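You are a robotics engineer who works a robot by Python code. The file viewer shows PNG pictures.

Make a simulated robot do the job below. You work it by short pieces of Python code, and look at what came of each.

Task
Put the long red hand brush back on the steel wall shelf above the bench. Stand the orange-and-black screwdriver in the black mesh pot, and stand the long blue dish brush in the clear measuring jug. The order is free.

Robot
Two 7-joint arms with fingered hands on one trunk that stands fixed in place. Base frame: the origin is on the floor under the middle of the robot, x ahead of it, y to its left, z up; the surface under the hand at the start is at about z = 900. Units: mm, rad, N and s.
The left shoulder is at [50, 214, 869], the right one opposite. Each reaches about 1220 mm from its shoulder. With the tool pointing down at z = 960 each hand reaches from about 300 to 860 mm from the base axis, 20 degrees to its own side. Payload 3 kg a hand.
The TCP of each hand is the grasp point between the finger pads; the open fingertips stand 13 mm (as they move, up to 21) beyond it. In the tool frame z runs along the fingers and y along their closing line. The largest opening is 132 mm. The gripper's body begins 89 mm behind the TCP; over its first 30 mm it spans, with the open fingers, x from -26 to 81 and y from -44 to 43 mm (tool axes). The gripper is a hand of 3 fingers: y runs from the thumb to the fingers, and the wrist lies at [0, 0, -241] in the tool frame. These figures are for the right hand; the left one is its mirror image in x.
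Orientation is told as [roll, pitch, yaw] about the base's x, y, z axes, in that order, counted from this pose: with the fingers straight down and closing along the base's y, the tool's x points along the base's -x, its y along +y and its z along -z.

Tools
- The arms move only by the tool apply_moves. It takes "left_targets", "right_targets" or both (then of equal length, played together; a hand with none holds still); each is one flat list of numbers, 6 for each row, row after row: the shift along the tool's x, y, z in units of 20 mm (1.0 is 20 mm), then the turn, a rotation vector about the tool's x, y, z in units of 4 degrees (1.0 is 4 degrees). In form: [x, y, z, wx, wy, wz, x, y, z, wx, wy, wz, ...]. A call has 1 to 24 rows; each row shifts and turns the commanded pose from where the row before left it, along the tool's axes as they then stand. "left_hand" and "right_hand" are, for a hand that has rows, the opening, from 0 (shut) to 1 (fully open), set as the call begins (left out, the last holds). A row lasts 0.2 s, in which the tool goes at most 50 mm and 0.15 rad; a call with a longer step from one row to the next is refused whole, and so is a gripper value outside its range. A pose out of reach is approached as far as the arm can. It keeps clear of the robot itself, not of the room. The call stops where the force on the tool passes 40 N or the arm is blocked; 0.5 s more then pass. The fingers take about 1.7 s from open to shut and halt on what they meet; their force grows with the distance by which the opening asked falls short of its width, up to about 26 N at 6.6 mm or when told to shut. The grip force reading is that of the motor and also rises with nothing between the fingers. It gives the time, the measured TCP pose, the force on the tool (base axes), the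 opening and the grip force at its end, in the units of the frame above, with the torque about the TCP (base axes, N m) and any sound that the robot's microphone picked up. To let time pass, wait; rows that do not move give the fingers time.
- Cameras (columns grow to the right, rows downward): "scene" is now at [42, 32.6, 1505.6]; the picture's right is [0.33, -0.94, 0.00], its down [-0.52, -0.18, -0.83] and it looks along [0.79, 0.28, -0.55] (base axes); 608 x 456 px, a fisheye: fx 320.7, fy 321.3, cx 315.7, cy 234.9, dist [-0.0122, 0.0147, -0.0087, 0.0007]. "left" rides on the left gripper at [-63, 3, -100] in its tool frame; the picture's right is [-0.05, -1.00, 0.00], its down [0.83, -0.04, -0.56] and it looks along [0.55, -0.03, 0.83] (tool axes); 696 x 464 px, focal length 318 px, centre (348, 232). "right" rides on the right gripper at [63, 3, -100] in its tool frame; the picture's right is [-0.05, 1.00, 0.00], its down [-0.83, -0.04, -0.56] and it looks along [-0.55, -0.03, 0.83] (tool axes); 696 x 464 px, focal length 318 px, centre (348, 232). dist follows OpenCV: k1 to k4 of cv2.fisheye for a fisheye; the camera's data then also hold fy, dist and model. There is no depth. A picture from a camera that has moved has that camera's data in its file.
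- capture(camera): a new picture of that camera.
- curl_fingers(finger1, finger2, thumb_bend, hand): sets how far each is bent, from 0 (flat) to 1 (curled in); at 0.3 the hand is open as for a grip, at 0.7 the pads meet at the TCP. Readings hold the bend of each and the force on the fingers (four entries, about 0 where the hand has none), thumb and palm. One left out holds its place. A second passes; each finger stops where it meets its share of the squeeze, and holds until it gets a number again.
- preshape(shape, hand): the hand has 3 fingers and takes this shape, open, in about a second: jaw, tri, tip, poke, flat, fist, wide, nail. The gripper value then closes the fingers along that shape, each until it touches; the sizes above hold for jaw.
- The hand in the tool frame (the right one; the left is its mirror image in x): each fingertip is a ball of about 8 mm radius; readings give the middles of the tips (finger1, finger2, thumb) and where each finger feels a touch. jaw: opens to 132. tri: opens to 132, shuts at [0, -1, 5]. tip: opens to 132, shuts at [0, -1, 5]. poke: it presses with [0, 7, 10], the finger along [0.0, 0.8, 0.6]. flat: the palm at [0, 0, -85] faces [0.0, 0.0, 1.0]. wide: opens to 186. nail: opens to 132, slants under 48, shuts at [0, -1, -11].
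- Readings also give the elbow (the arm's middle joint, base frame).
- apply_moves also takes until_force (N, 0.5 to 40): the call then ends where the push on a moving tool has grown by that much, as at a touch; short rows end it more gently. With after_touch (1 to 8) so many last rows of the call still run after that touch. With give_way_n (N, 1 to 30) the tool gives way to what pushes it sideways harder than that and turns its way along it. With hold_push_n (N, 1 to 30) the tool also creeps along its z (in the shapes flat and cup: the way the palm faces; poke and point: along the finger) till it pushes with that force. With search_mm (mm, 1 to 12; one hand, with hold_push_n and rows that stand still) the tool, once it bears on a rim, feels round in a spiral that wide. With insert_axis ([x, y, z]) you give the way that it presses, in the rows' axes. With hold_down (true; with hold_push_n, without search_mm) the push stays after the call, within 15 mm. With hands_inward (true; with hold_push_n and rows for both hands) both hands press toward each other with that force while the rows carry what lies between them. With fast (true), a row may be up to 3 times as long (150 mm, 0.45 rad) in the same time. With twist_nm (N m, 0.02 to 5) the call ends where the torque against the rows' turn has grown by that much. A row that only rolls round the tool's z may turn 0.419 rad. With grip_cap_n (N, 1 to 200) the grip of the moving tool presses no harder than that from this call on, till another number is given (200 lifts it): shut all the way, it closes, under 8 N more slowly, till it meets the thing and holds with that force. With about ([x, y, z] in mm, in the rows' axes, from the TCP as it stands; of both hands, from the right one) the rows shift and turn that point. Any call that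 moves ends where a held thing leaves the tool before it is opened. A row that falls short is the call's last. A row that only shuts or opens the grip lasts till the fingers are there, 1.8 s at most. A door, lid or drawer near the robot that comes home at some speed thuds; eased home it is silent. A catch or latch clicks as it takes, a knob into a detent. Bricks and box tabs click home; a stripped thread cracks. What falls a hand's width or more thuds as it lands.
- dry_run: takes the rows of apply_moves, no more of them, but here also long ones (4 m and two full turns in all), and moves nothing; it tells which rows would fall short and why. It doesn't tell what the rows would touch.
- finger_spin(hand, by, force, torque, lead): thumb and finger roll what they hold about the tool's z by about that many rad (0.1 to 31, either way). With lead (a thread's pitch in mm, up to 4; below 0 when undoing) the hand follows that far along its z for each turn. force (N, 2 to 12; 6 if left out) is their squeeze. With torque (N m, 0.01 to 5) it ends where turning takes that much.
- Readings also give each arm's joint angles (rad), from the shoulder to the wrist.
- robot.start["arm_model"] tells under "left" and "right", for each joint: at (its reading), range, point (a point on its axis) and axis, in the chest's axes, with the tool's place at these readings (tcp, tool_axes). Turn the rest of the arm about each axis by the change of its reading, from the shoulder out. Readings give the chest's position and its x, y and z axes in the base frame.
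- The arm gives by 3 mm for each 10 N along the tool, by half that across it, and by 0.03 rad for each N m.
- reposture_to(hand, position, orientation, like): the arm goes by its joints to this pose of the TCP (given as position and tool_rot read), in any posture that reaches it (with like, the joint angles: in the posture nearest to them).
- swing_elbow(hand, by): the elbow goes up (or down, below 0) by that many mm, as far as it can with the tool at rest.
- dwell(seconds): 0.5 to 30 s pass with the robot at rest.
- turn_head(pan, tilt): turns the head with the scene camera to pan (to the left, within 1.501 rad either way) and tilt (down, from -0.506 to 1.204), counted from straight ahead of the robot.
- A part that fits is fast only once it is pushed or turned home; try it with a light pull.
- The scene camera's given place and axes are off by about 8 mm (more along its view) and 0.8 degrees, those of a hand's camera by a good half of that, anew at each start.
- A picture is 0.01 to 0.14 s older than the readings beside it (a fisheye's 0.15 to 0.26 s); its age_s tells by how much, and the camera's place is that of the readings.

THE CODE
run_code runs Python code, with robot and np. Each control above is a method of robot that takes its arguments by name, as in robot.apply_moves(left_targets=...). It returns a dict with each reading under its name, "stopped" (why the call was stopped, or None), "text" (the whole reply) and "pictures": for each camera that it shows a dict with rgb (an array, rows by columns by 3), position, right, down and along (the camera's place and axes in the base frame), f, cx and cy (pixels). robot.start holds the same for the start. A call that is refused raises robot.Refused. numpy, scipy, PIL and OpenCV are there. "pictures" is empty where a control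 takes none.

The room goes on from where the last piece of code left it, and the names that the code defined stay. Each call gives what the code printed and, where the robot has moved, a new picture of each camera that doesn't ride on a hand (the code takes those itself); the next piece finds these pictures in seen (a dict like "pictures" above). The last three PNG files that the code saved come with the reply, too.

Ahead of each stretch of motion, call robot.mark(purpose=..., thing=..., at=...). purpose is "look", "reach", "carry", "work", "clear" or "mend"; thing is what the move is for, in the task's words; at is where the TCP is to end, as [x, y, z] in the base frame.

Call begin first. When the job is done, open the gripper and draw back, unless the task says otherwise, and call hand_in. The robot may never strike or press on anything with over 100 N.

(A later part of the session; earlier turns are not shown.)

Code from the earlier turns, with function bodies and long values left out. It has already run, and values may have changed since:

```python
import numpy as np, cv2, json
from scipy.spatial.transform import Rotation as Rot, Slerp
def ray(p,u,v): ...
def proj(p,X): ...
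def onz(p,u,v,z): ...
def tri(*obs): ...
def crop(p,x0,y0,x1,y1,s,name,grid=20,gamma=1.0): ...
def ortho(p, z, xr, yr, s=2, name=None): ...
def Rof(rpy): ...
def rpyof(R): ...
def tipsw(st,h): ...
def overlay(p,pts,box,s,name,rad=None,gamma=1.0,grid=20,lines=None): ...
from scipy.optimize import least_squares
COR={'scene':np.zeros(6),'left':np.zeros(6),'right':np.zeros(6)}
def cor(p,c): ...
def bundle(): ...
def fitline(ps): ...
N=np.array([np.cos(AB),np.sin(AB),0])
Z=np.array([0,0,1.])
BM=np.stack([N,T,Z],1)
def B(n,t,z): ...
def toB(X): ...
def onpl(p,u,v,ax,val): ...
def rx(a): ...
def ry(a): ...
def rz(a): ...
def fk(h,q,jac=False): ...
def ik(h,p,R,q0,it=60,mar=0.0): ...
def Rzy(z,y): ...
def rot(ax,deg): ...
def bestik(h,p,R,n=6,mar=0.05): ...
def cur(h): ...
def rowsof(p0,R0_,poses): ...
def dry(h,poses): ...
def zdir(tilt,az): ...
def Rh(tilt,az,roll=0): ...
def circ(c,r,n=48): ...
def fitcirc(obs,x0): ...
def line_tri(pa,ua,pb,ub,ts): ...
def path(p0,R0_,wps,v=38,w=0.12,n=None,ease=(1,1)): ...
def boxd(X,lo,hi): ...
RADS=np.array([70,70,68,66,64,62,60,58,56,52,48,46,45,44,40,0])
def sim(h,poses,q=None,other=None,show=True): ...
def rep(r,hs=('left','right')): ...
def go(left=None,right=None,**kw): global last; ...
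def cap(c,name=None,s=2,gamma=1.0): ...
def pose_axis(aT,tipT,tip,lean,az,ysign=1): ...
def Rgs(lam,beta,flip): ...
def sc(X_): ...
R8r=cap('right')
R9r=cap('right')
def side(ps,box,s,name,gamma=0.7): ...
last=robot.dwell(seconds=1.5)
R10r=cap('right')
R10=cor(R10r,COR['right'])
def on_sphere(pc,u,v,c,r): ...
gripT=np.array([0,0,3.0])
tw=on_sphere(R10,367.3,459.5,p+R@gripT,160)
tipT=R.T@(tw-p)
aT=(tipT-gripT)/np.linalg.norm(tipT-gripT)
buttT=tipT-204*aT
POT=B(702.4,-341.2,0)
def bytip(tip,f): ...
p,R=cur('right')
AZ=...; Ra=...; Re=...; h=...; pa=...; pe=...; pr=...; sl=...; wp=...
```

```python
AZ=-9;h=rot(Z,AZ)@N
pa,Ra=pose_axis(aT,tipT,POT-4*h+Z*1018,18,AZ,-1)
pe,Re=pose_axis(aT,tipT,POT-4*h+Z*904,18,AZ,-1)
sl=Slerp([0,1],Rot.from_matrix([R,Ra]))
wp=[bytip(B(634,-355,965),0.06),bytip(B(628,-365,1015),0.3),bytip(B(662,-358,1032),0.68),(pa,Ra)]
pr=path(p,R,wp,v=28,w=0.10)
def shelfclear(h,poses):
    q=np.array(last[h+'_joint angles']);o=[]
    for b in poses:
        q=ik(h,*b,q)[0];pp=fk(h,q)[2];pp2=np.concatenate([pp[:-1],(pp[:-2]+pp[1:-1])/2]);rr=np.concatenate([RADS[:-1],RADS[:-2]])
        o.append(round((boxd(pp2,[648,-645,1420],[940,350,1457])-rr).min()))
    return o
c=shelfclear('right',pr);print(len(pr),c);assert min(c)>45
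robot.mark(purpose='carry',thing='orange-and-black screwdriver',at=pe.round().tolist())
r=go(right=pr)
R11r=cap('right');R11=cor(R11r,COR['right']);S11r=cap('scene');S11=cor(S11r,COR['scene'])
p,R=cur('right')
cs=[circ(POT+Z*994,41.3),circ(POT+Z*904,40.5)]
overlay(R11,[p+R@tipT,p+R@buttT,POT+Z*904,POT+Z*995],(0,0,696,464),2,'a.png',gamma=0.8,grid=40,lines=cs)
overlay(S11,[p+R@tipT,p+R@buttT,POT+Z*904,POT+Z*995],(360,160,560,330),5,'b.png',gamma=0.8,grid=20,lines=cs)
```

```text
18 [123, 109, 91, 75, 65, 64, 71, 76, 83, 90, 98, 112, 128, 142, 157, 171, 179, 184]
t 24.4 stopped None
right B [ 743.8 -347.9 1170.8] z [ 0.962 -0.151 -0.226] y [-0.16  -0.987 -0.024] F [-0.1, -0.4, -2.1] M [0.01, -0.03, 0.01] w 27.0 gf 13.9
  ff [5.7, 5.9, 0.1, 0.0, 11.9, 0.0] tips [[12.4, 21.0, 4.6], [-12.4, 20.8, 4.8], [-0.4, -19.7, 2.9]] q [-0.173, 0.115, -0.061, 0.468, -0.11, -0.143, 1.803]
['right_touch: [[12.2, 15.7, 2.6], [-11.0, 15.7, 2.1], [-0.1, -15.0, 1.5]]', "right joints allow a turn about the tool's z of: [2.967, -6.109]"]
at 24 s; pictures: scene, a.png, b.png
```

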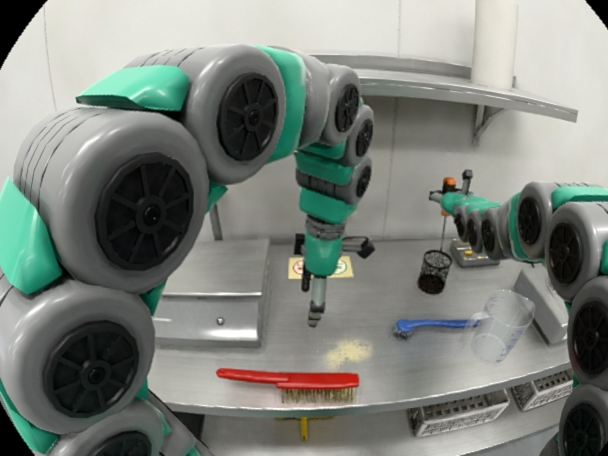

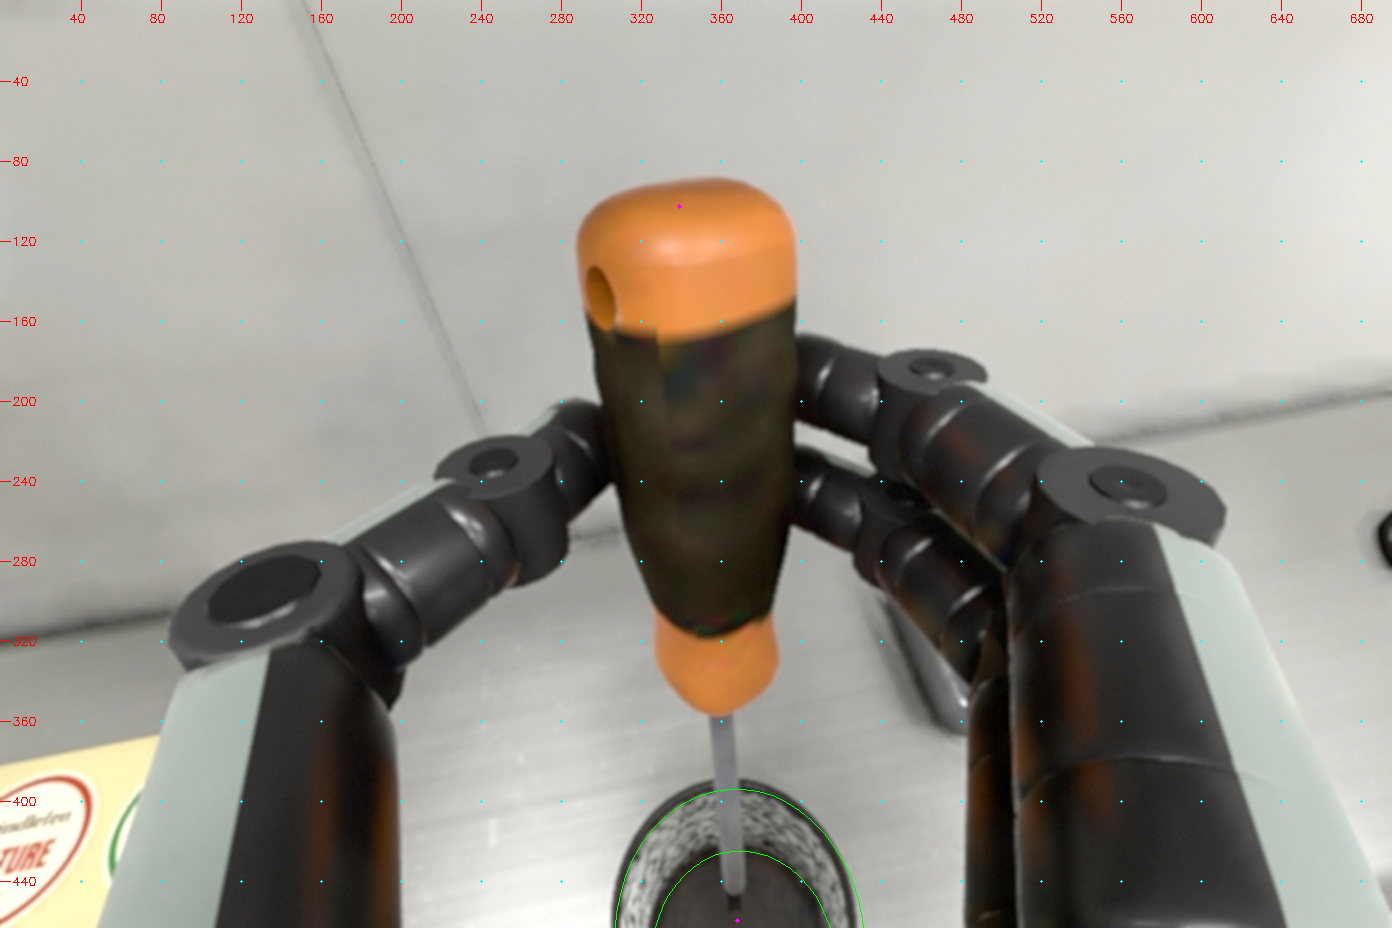

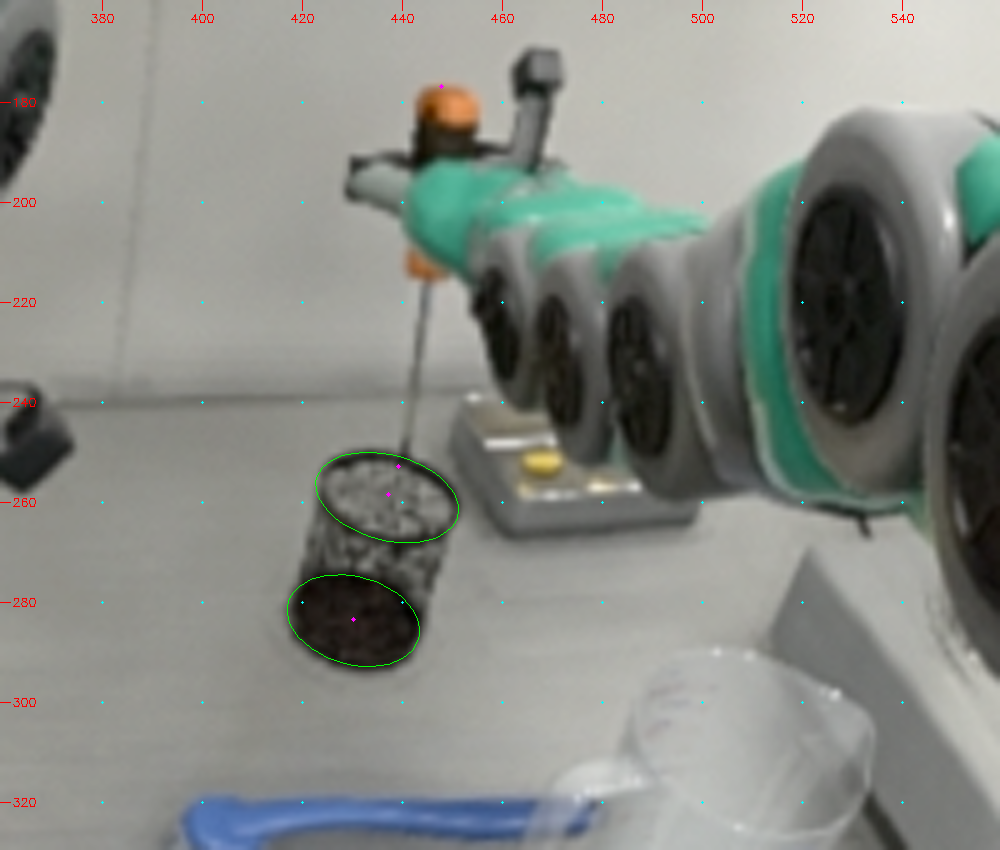

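```python
pe=pe-3*h
r=go(right=path(*cur('right'),[(pe+16*Z,Re)],v=28))
r=go(right=[(pe+k*Z,Re) for k in (12,8,4,1,-2,-5,-8)],until_force=2.5)
p,R=cur('right');print(toB(p+R@tipT))
R12r=cap('right');R12=cor(R12r,COR['right']);S12r=cap('scene');S12=cor(S12r,COR['scene'])
overlay(R12,[p+R@tipT],(0,0,696,464),2,'a.png',gamma=0.8,grid=40,lines=cs)
overlay(S12,[p+R@tipT],(380,190,520,320),6,'b.png',gamma=0.8,grid=20,lines=cs)
```

```text
t 26.0 stopped None
right B [ 741.6 -347.3 1072.1] z [ 0.963 -0.159 -0.216] y [-0.167 -0.986 -0.019] F [0.6, -0.7, -1.3] M [-0.02, -0.01, -0.01] w 27.0 gf 14.0
  ff [5.7, 5.7, 0.0, 0.1, 11.8, 0.1] tips [[12.4, 21.0, 4.6], [-12.4, 20.8, 4.8], [-0.4, -19.7, 2.9]] q [-0.162, 0.154, -0.115, 0.511, -0.01, -0.243, 1.808]
['right_touch: [[11.9, 15.3, 2.1], [-11.4, 16.1, 1.7], [0.2, -14.0, 0.9]]', "right joints allow a turn about the tool's z of: [2.443, -5.76]"]
t 27.8 stopped stopped in row 7 (right hand): the force on the tool changed by as much as was asked; the commanded pose now lies on the row's line, as far along as the tool got
right B [ 743.3 -347.4 1056.5] z [ 0.964 -0.156 -0.215] y [-0.164 -0.986 -0.02 ] F [0.4, 0.8, 0.6] M [0.04, -0.01, 0.03] w 26.3 gf 14.1
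  ff [5.4, 5.9, 0.0, 0.0, 11.3, 0.0] tips [[12.4, 21.0, 4.6], [-11.8, 19.7, 4.9], [0.3, -21.4, 3.5]] q [-0.166, 0.162, -0.115, 0.515, 0.002, -0.255, 1.798]
['right_touch: [[12.0, 16.2, 2.3], [-10.2, 15.0, 1.9], [0.0, -15.4, 1.9]]', "right joints allow a turn about the tool's z of: [2.443, -5.76]", "stopped in row 7 (right hand): the force on the tool changed by as much as was asked; the commanded pose now lies on the row's line, as far along as the tool got"]
[ 698.  -340.4  903.5]
at 28 s; pictures: scene, a.png, b.png
```

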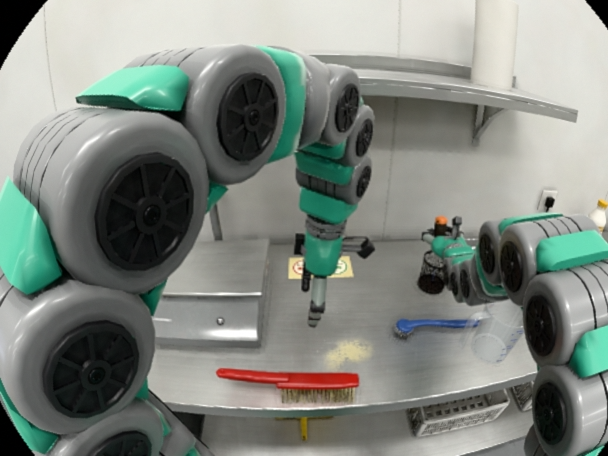

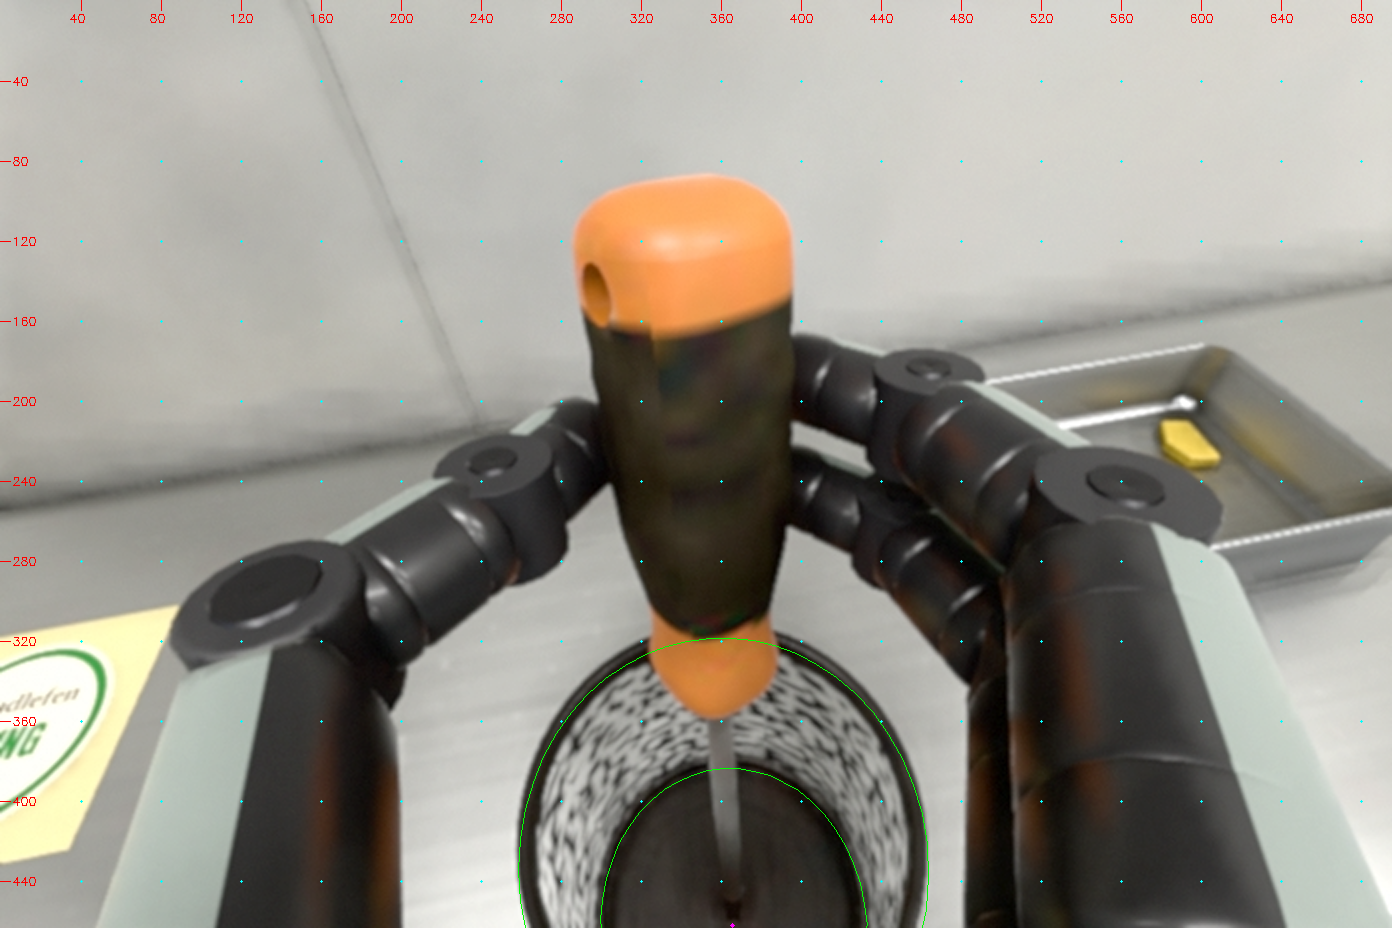

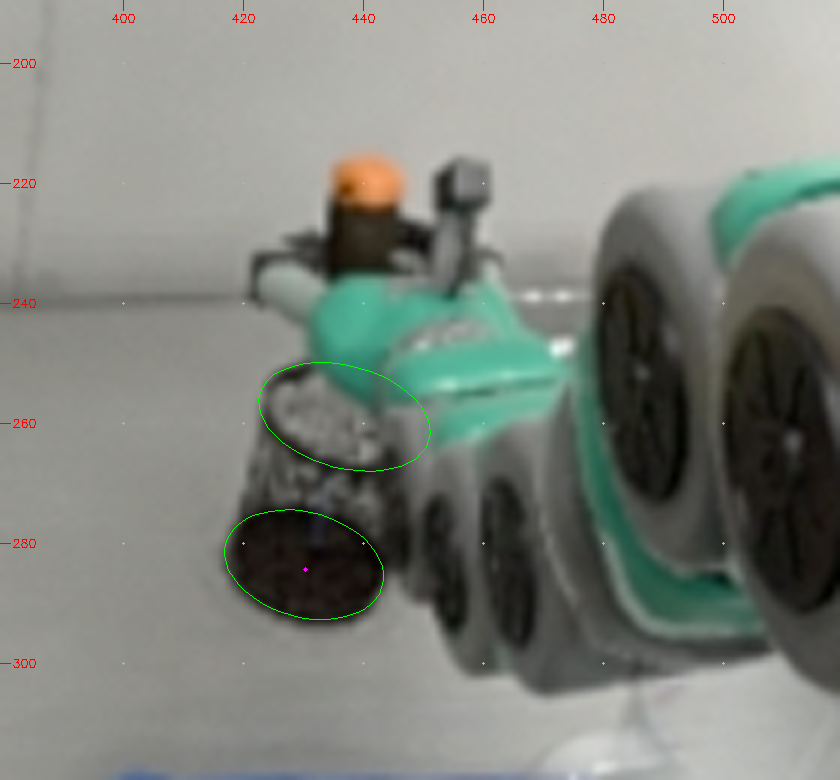

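```python
p,R=cur('right')
robot.mark(purpose='clear',thing='orange-and-black screwdriver',at=(p-80*R[:,2]).round().tolist())
r=go(right=[(p,R)]*3,right_hand=0.42)
R13r=cap('right','a.png',gamma=0.8)
```

```text
t 29.6 stopped None
right B [ 743.2 -347.4 1056.2] z [ 0.964 -0.156 -0.217] y [-0.164 -0.986 -0.02 ] F [0.2, -0.4, 0.7] M [0.0, -0.01, -0.04] w 54.6 gf 0.1
  ff [0.0, 0.1, 0.0, 0.0, 0.0, 0.0] tips [[11.3, 34.8, 5.2], [-11.6, 34.7, 4.9], [0.1, -36.9, 4.2]] q [-0.166, 0.162, -0.115, 0.515, 0.002, -0.255, 1.798]
["right joints allow a turn about the tool's z of: [2.443, -5.76]"]
at 30 s; pictures: scene, a.png
```

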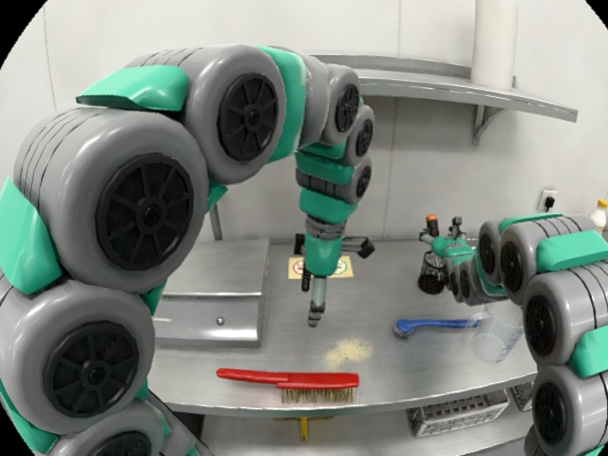

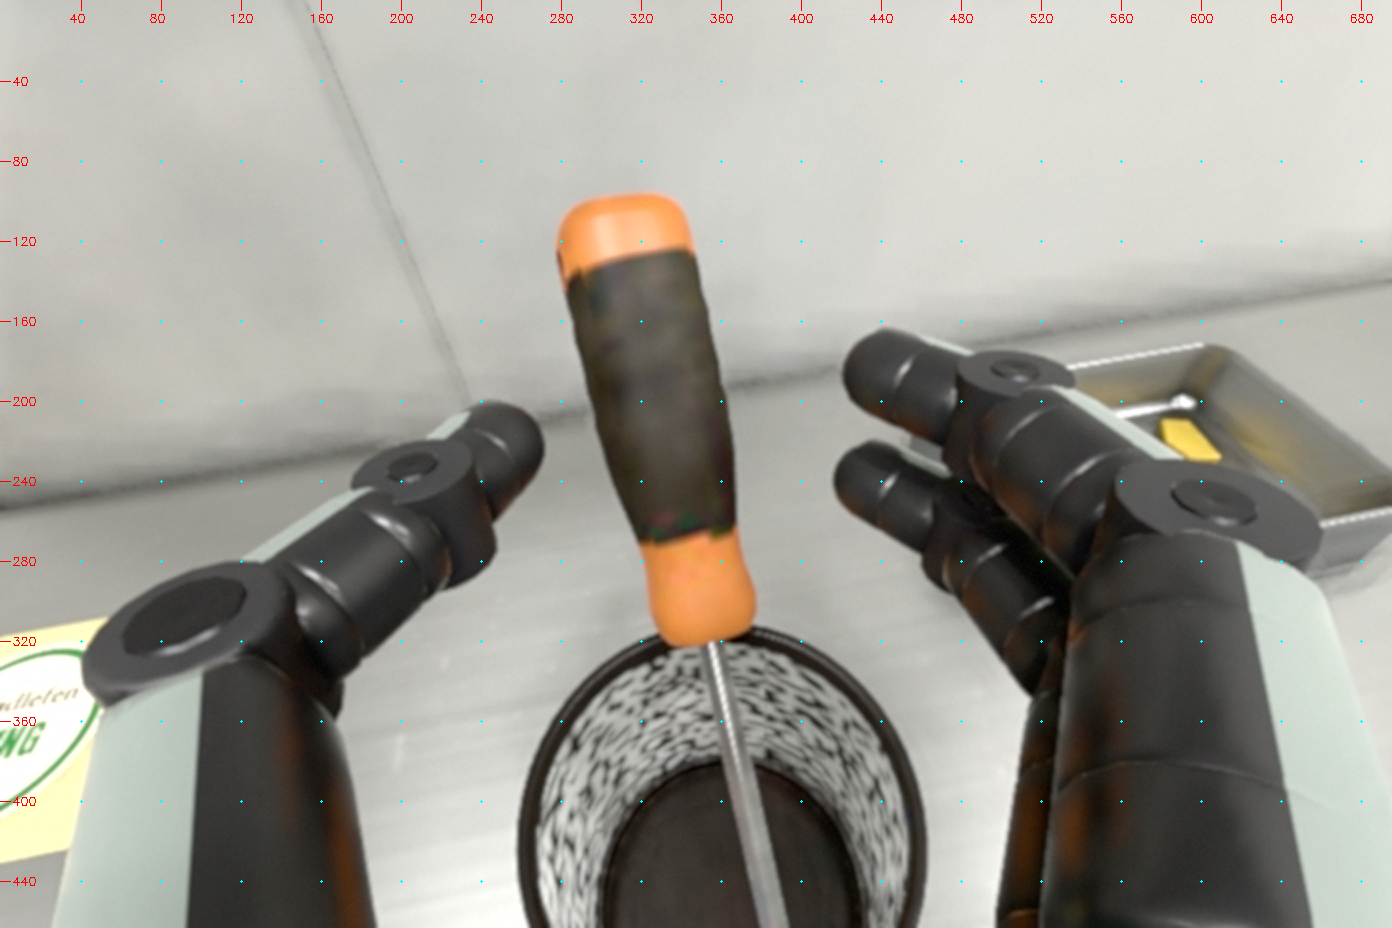

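```python
R14r=cap('right');R14=cor(R14r,COR['right']);S14r=cap('scene');S14=cor(S14r,COR['scene'])
crop(R14r,240,80,480,464,3,'a.png',gamma=0.6)
crop(S14r,400,200,480,310,9,'b.png',gamma=0.6,grid=10)
print(np.abs(R14r['rgb'].astype(float)-R13r['rgb']).mean())
```

```text
19.998360912934338
at 30 s; pictures: a.png, b.png
```

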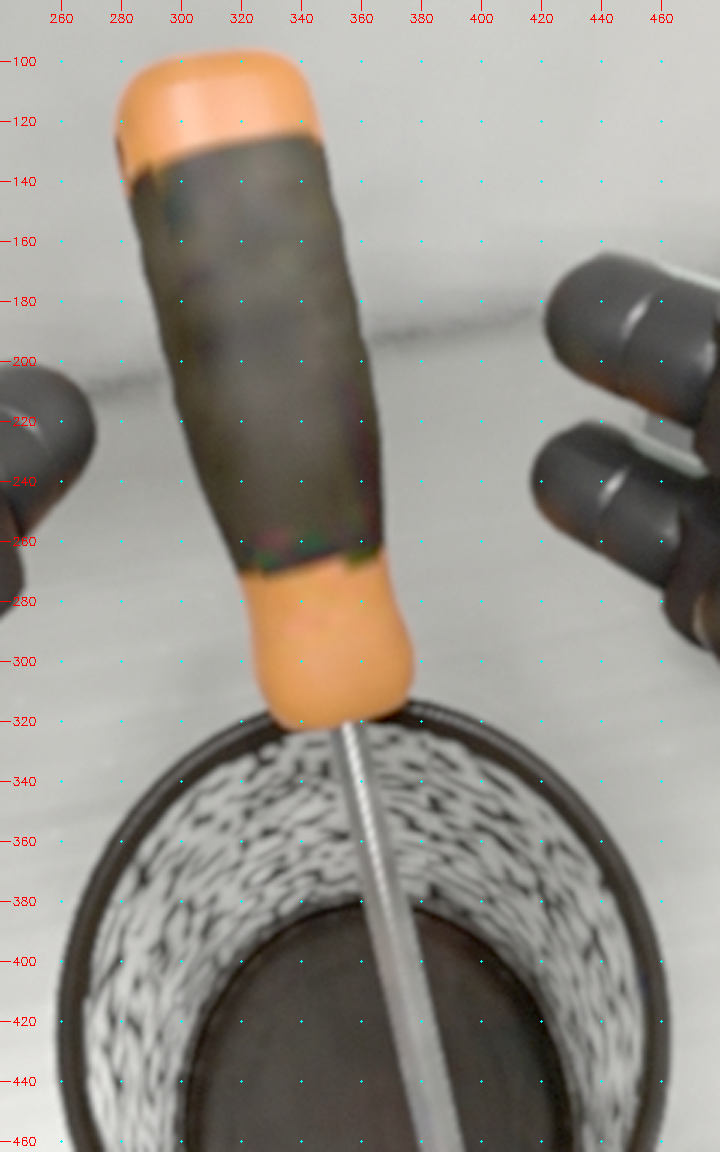

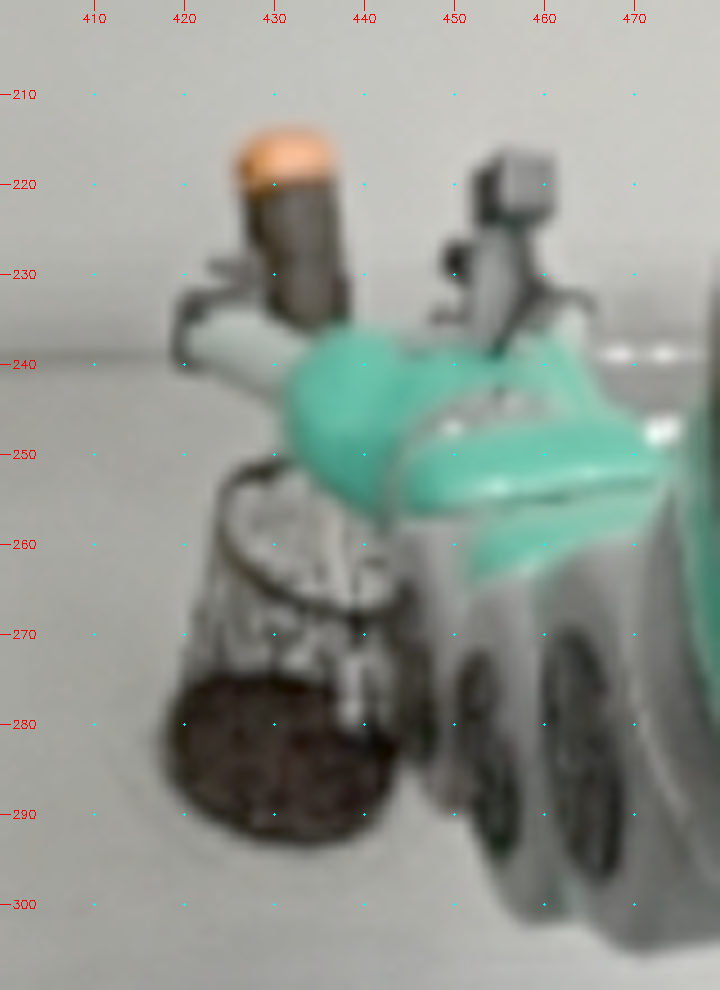

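```python
def fit_sd(obs_pts,obs_w,obs_line,x0):
    def ax(x):
        d=np.array([x[3],x[4],1.]);d/=np.linalg.norm(d);return BM@x[:3],BM@d
    def res(x):
        o,d=ax(x);r=[]
        for pc,s,u,v,w in obs_pts: r+=list((proj(pc,o+s*d)[0]-[u,v])/w)
        for pc,s,dia,px in obs_w:
            X_=o+s*d;r.append((dia*pc['f']/((X_-pc['position'])@pc['along'])-px)/1.5)
        for pc,u,v,w in obs_line:
            a,b=proj(pc,[o,o+100*d]);e=(b-a)/np.linalg.norm(b-a);r.append((e[0]*(v-a[1])-e[1]*(u-a[0]))/w)
        return r
    s=least_squares(res,x0);o,d=ax(s.x)
    print('tip',toB(o),'butt',toB(o+203*d),'lean',np.degrees(np.arccos(d[2])).round(1),'tip from centre',np.linalg.norm((o-POT)[:2]).round(1),np.round(s.fun,1))
    return o,d
o,d=fit_sd([(R14,203,309,98,3),(R14,98,355,320,3),(R14,122,344,268,4),(S14,200,431,216,1)],[(R14,190,33,67),(R14,160,32,70),(R14,122,24,47),(R14,109,26,52)],[(R14,387,460,1),(R14,369,382,1),(S14,438.3,278,1)],[665,-345,915,1,0])
```

```text
tip [ 674.8 -351.8  926.3] butt [ 812.3 -342.7 1075.3] lean 42.8 tip from centre 29.6 [ 0.   1.5  0.2 -0.9  0.3  0.4 -1.  -1.9  1.9 -2.   1.7  0.9  0.5 -0.6
  0.6]
at 30 s; pictures: none, as the robot has not moved
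```

```python
Gs=o+160*d
p,R=cur('right')
yy=np.cross(d,Z);yy/=np.linalg.norm(yy);yy*=np.sign(yy@R[:,1]);yy=rot(Z,-5)@yy;yy-=d*(yy@d);yy/=np.linalg.norm(yy)
zz=np.cross(d,yy);Rm=Rzy(zz,yy)@ry(np.radians(3))
print((Rm.T@BM).round(2), Rm.T@d)
gm=Gs-2.5*Rm[:,2]
sl=Slerp([0,1],Rot.from_matrix([R,Rm]))
pr=path(p,R,[(gm-22*Rm[:,2]-4*h,sl(0.65).as_matrix()),(gm,Rm)],v=20,w=0.11)
sim('right',pr);print(dry('right',pr))
```

```text
[[ 0.64  0.05  0.77]
 [ 0.02 -1.    0.04]
 [ 0.77 -0.01 -0.64]] [9.98629535e-01 2.31018142e-17 5.23359562e-02]
0 [744.0, -347.0, 1057.0] [-0.16, 0.16, -0.1, 0.51, -0.05, -0.23, 1.8] err 0 0.0 shelf 287 14 arm 173
1 [746.0, -345.0, 1058.0] [-0.16, 0.16, -0.08, 0.49, -0.15, -0.18, 1.81] err 0 0.0 shelf 268 13 arm 183
2 [752.0, -344.0, 1059.0] [-0.18, 0.16, -0.01, 0.46, -0.29, -0.11, 1.81] err 0 0.0 shelf 242 12 arm 199
3 [760.0, -344.0, 1059.0] [-0.26, 0.17, 0.09, 0.42, -0.45, -0.04, 1.78] err 0 0.0 shelf 214 12 arm 213
4 [769.0, -344.0, 1055.0] [-0.4, 0.18, 0.22, 0.38, -0.58, 0.04, 1.7] err 0 0.0 shelf 190 12 arm 226
5 [777.0, -344.0, 1049.0] [-0.52, 0.18, 0.31, 0.34, -0.62, 0.1, 1.59] err 0 0.0 shelf 176 12 arm 232
6 [781.0, -345.0, 1045.0] [-0.58, 0.19, 0.35, 0.32, -0.61, 0.12, 1.52] err 0 0.0 shelf 169 12 arm 232
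every row is in reach
right fingertips at the last pose, as now bent (base frame): [[877.0, -48.0, 1053.0], [864.0, -55.0, 1035.0], [841.0, 14.0, 1041.0]]
at 30 s; pictures: scene
```

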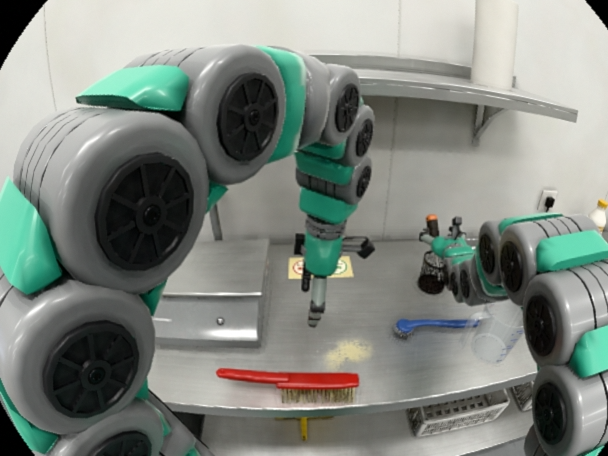

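```python
hh=rot(Z,-9)@N;zz=hh-Z*(hh@d)/d[2];zz/=np.linalg.norm(zz)
Rm=Rzy(zz,np.cross(zz,d))@ry(np.radians(3));print((Rm.T@BM).round(2), Rm.T@d)
gm=Gs-2.5*Rm[:,2]
sl=Slerp([0,1],Rot.from_matrix([R,Rm]))
pr=path(p,R,[(gm-22*Rm[:,2]-4*h,sl(0.65).as_matrix()),(gm,Rm)],v=20,w=0.11)
q=sim('right',pr);print(dry('right',pr))
assert abs(q[2])<0.25
robot.mark(purpose='mend',thing='orange-and-black screwdriver',at=gm.round().tolist())
r=go(right=pr)
R15r=cap('right');R15=cor(R15r,COR['right'])
overlay(R15,[o+s*d for s in (0,98,122,160,203)],(0,0,696,464),2,'a.png',gamma=0.7,grid=40,lines=cs)
```

```text
[[ 0.64  0.05  0.77]
 [-0.06 -0.99  0.11]
 [ 0.77 -0.11 -0.63]] [9.98629535e-01 3.79058848e-17 5.23359562e-02]
0 [744.0, -346.0, 1057.0] [-0.16, 0.16, -0.11, 0.51, -0.03, -0.23, 1.8] err 0 0.0 shelf 287 14 arm 170
1 [746.0, -344.0, 1058.0] [-0.16, 0.16, -0.1, 0.49, -0.08, -0.18, 1.8] err 0 0.0 shelf 268 13 arm 172
2 [752.0, -342.0, 1059.0] [-0.17, 0.16, -0.07, 0.46, -0.17, -0.12, 1.8] err 0 0.0 shelf 242 12 arm 178
3 [760.0, -341.0, 1059.0] [-0.21, 0.17, -0.02, 0.43, -0.26, -0.05, 1.77] err 0 0.0 shelf 213 12 arm 181
4 [769.0, -342.0, 1055.0] [-0.27, 0.18, 0.04, 0.39, -0.33, 0.02, 1.73] err 0 0.0 shelf 189 12 arm 185
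5 [777.0, -344.0, 1049.0] [-0.31, 0.19, 0.08, 0.37, -0.37, 0.06, 1.68] err 0 0.0 shelf 175 12 arm 187
6 [781.0, -344.0, 1045.0] [-0.34, 0.2, 0.1, 0.35, -0.38, 0.08, 1.65] err 0 0.0 shelf 168 12 arm 189
every row is in reach
right fingertips at the last pose, as now bent (base frame): [[875.0, -49.0, 1056.0], [861.0, -56.0, 1037.0], [844.0, 15.0, 1039.0]]
t 31.5 stopped None
right B [ 780.7 -345.4 1046.9] z [ 0.77  -0.112 -0.628] y [-0.053 -0.992  0.111] F [-0.1, -1.2, -0.6] M [0.04, -0.01, -0.01] w 54.7 gf 0.1
  ff [0.0, 0.1, 0.0, 0.0, 0.0, 0.0] tips [[11.3, 34.8, 5.2], [-11.6, 34.7, 4.9], [0.1, -36.9, 4.2]] q [-0.332, 0.199, 0.093, 0.354, -0.347, 0.08, 1.635]
["right joints allow a turn about the tool's z of: [2.094, -4.887]"]
at 31 s; pictures: scene, a.png
```

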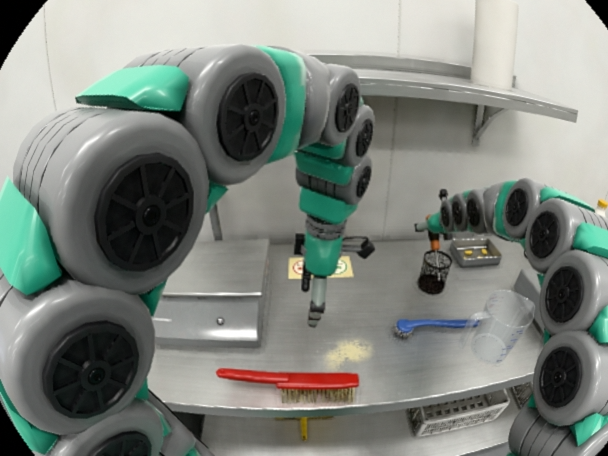

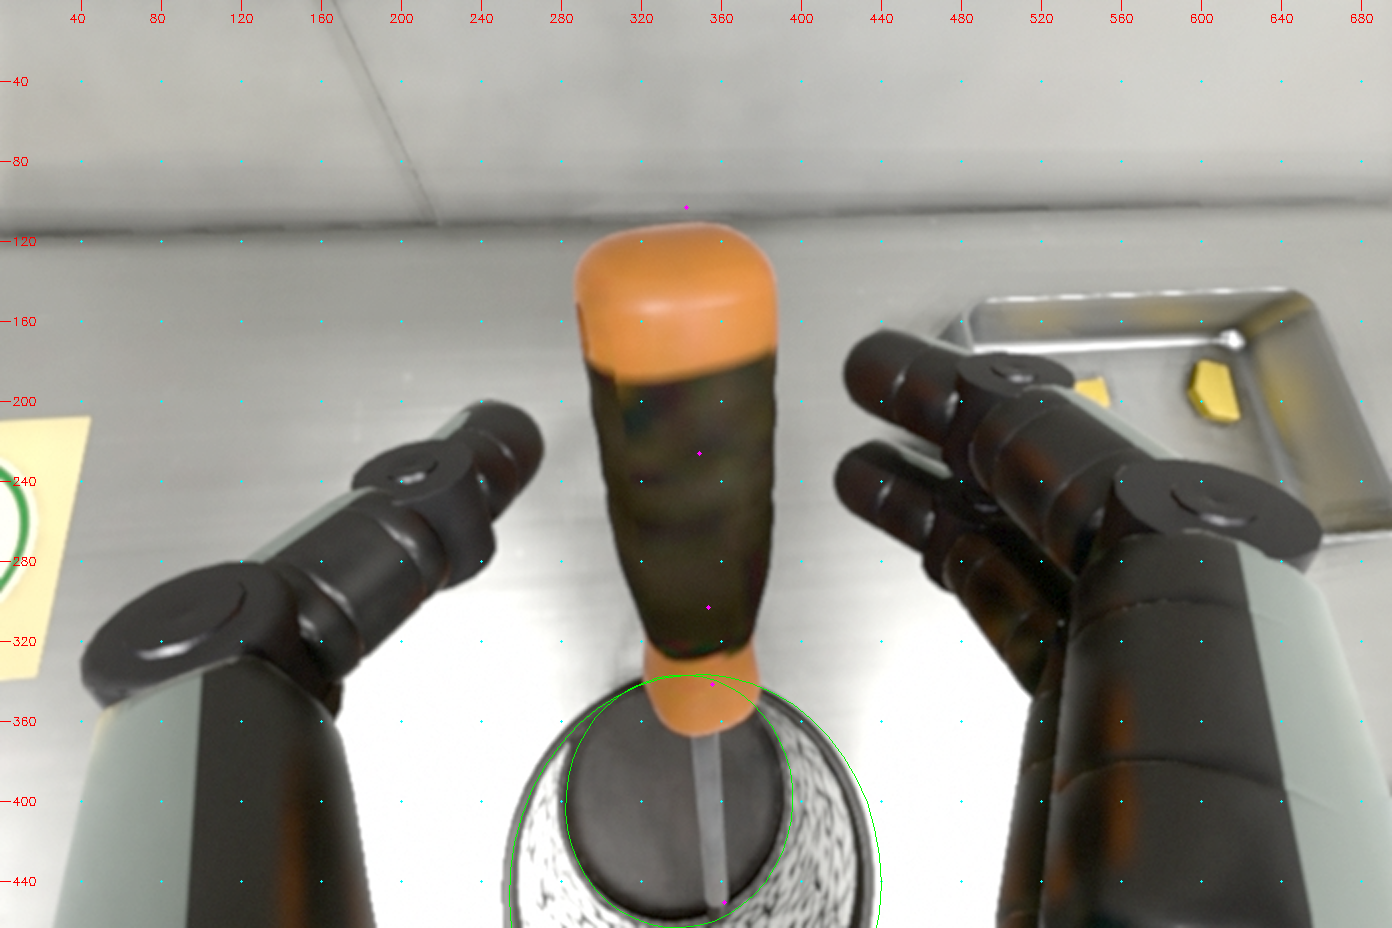

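```python
S15r=cap('scene');S15=cor(S15r,COR['scene'])
print('ring top',tri((R14,344,268),(R15,348,328))[0]@BM,'butt ring',tri((R14,312,128),(R15,336,190))[0]@BM)
o,d=fit_sd([(R14,203,309,98,3),(R14,98,355,320,3),(R14,122,344,268,4),(R15,203,337,119,3),(R15,122,348,315,4),(R15,12,357.5,452,3),(S14,200,431,216,1)],
 [(R14,190,33,67),(R14,160,32,70),(R14,122,24,47),(R14,109,26,52),(R15,190,33,100),(R15,160,32,85),(R15,122,24,54),(R15,109,26,57)],
 [(R14,387,460,1),(R14,369,382,1),(S14,438.3,278,1),(R15,352.3,370,1),(R15,344,240,1)],[665,-345,915,1,0])
print('pot rim',fitcirc([(R15,[(251,440),(260,392),(285,357),(315,339),(385,347),(415,377),(433,420),(437,455)]),(R14,[(258,425),(266,378),(295,338),(325,319),(380,313),(420,331),(450,372),(463,425)])],[700,-341,995,41]))
print('pot rim inner',fitcirc([(R15,[(259,440),(267,395),(408,380),(425,420),(429,455)]),(R14,[(268,425),(276,382),(301,345),(328,328),(380,322),(415,339),(441,376),(454,425)])],[700,-341,995,38]))
print('floor',fitcirc([(R15,[(284,400),(293,432),(315,453),(340,459),(370,447),(388,422),(393,395)])],[700,-341,903,38]))
crop(R15r,240,320,460,464,5,'a.png',gamma=0.5);crop(S15r,405,205,465,300,10,'b.png',gamma=0.6,grid=10)
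```

```text
ring top [ 747.1241534  -343.63554736 1030.3       ] butt ring [ 782.46442657 -340.03067677 1077.6       ]
tip [ 670.4 -351.7  926.9] butt [ 810.2 -340.3 1073.6] lean 43.7 tip from centre 33.7 [-1.4  3.6 -0.2  1.4 -0.2  2.  -0.7 -2.1  0.6 -1.1  1.3 -1.2 -1.6 -1.
  2.1 -1.7  2.   1.4  0.4  0.4  1.1  0.4  1.4  1.3  0.3 -2.8 -0.8]
pot rim (array([ 704.3, -340.2,  997.9,   40.6]), array([ 0.2,  1.2,  1.2,  0.7, -1.4, -2.2, -1.8, -0.3, -1.1, -0.6, -0.9,
       -0.6,  1. ,  2. ,  1.2,  1.4]))
pot rim inner (array([ 703.5, -340.5,  996. ,   37.3]), array([ 0.8,  1.9, -1.9, -1.8, -0.2, -1. , -1. , -0.7, -0.5,  1.2,  1.7,
        0.5,  1.2]))
floor (array([ 745.7, -333.1, 1155.8,    0. ]), array([-0., -0., -0.,  0.,  0., -0., -0.]))
at 31 s; pictures: a.png, b.png
```

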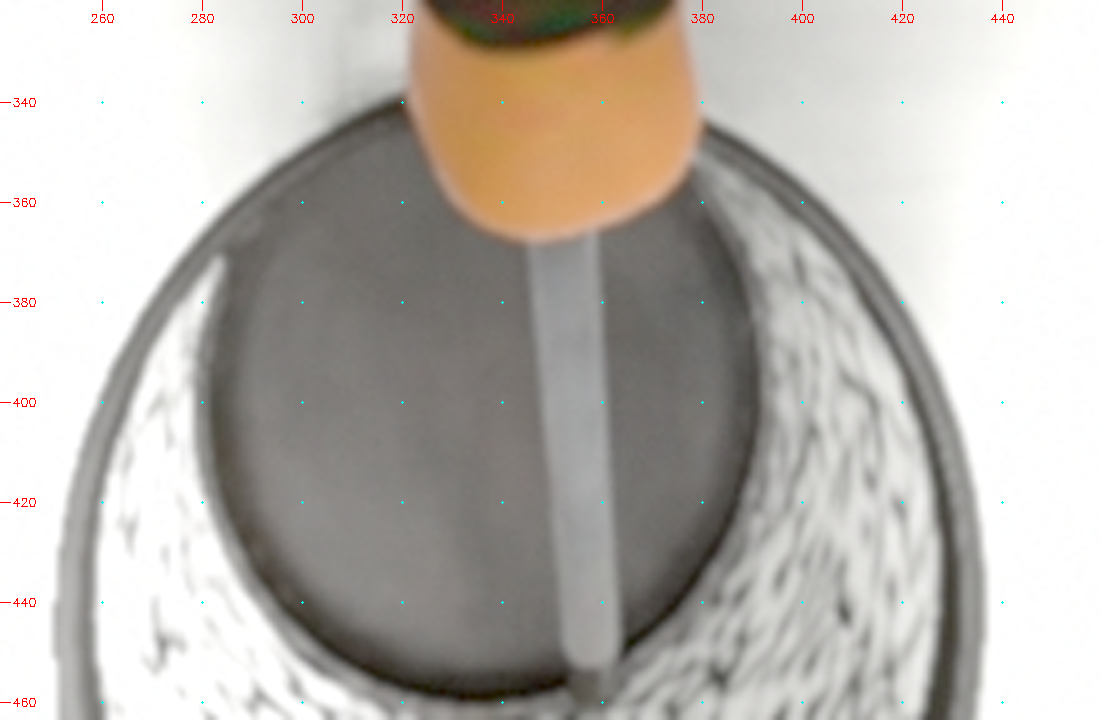

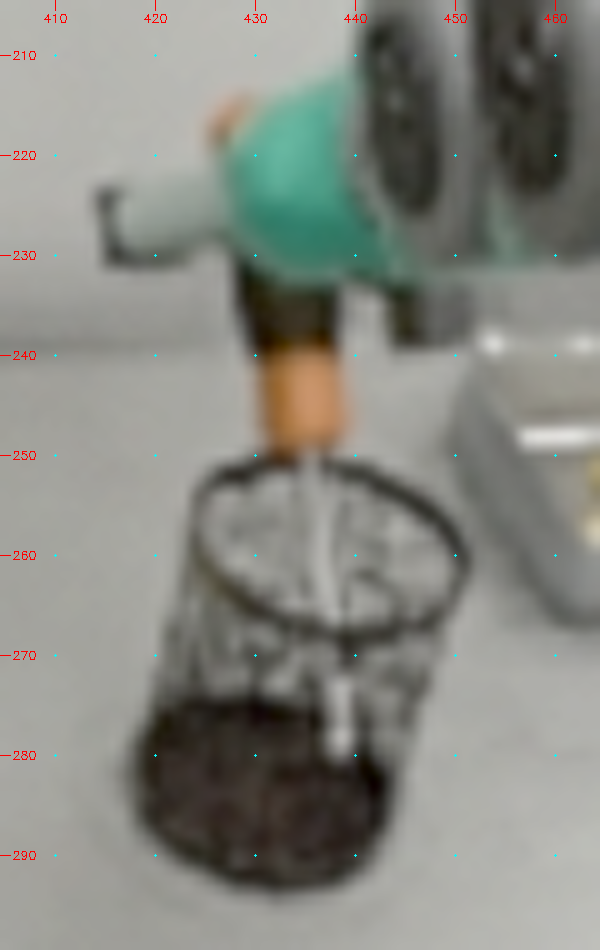

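```python
p,R=cur('right');s0=(p-o)@d;print(s0,R.T@(o+s0*d-p))
gm=o+162*d-2.0*R[:,2]
r=go(right=[(p+(gm-p)*f,R) for f in (0.6,1,1)],right_hand=0.0,grip_cap_n=14)
R16r=cap('right');R16=cor(R16r,COR['right'])
overlay(R16,[o+s*d for s in (0,98,122,160,203)],(0,0,696,464),2,'a.png',gamma=0.7,grid=40,lines=[circ(B(703.5,-340.5,996),37.3)])
```

```text
163.0543682723138 [-0.22217699 -3.17608017  2.59963964]
t 32.5 stopped None
right B [ 780.2 -341.7 1044.4] z [ 0.77  -0.114 -0.628] y [-0.055 -0.992  0.112] F [-0.4, 0.4, 0.0] M [0.0, 0.02, -0.02] w 29.6 gf 0.1
  ff [0.2, 0.1, 0.0, 0.1, 0.0, 0.0] tips [[11.8, 24.2, 5.4], [-11.5, 24.1, 5.0], [0.5, -23.2, 4.0]] q [-0.325, 0.199, 0.084, 0.356, -0.342, 0.077, 1.646]
["right joints allow a turn about the tool's z of: [2.094, -4.887]"]
at 32 s; pictures: scene, a.png
```

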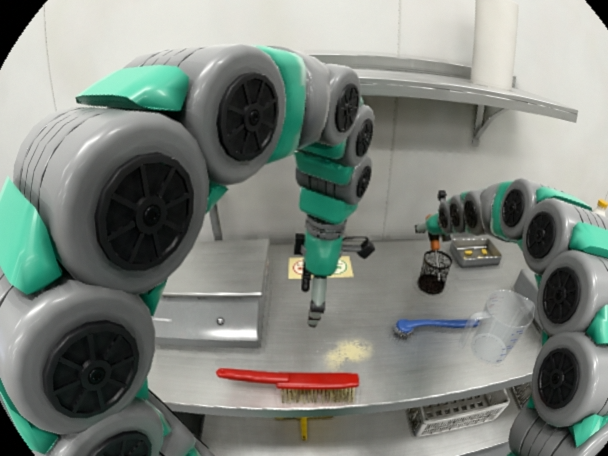

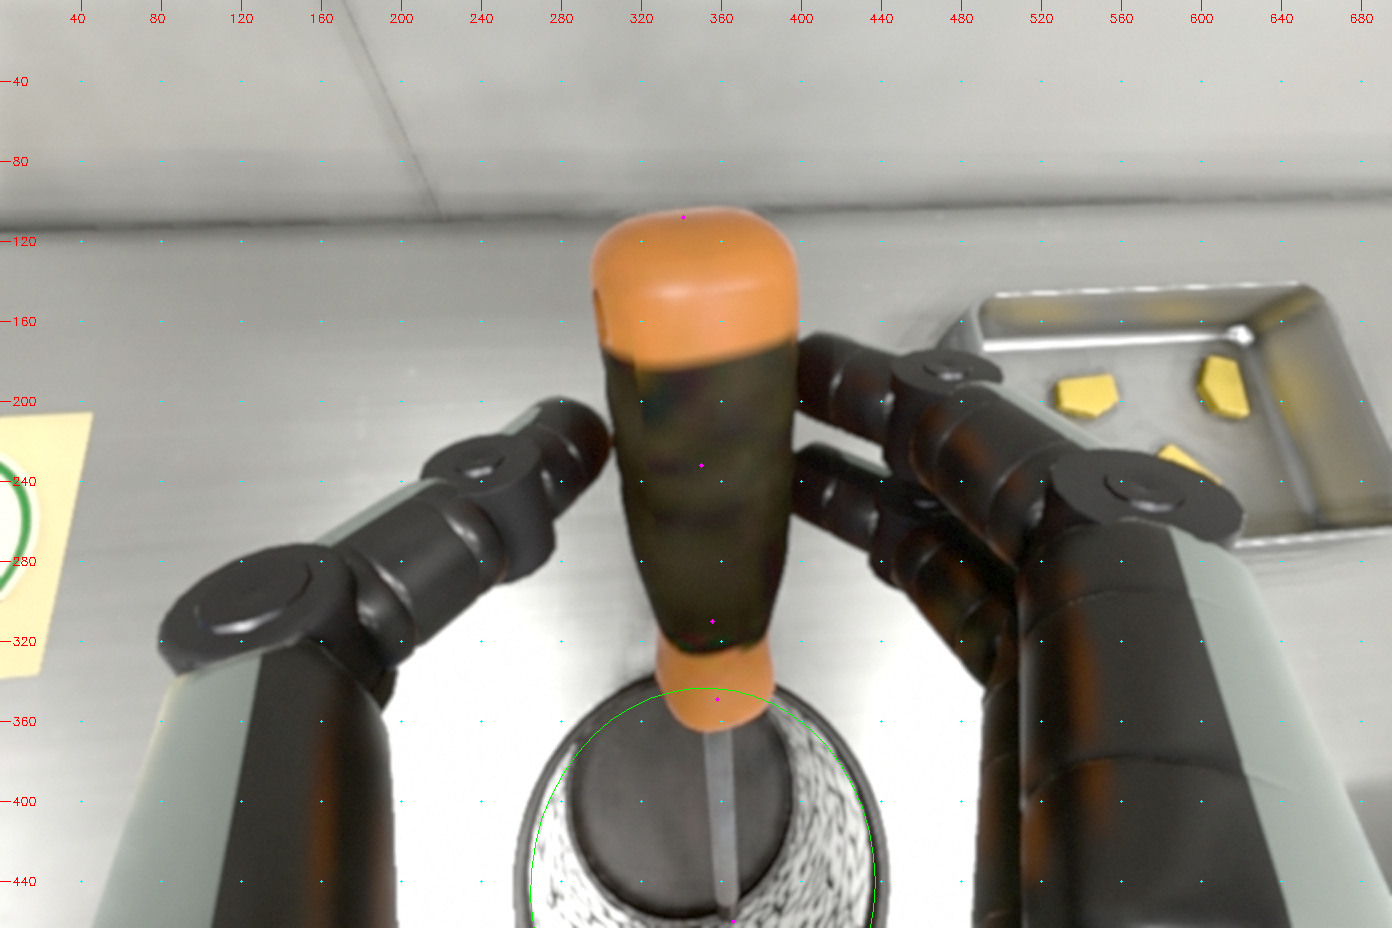

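```python
p,R=cur('right')
r=go(right=[(p,R)])
R17r=cap('right');R17=cor(R17r,COR['right'])
side([R16r,R17r],(230,60,480,464),2,'a.png')
```

```text
t 33.3 stopped None
right B [ 780.3 -341.6 1044.4] z [ 0.77  -0.113 -0.628] y [-0.055 -0.992  0.111] F [0.4, -0.2, 0.2] M [0.04, -0.01, 0.0] w 25.8 gf 14.2
  ff [5.6, 5.7, 0.0, 0.0, 13.0, 0.0] tips [[12.8, 21.6, 4.6], [-11.6, 20.6, 5.2], [0.0, -19.6, 3.5]] q [-0.325, 0.199, 0.082, 0.356, -0.342, 0.077, 1.648]
['right_touch: [[12.5, 15.6, 2.2], [-11.7, 15.7, 1.9], [0.6, -13.2, 2.8]]', "right joints allow a turn about the tool's z of: [2.094, -4.887]"]
at 33 s; pictures: scene, a.png
```

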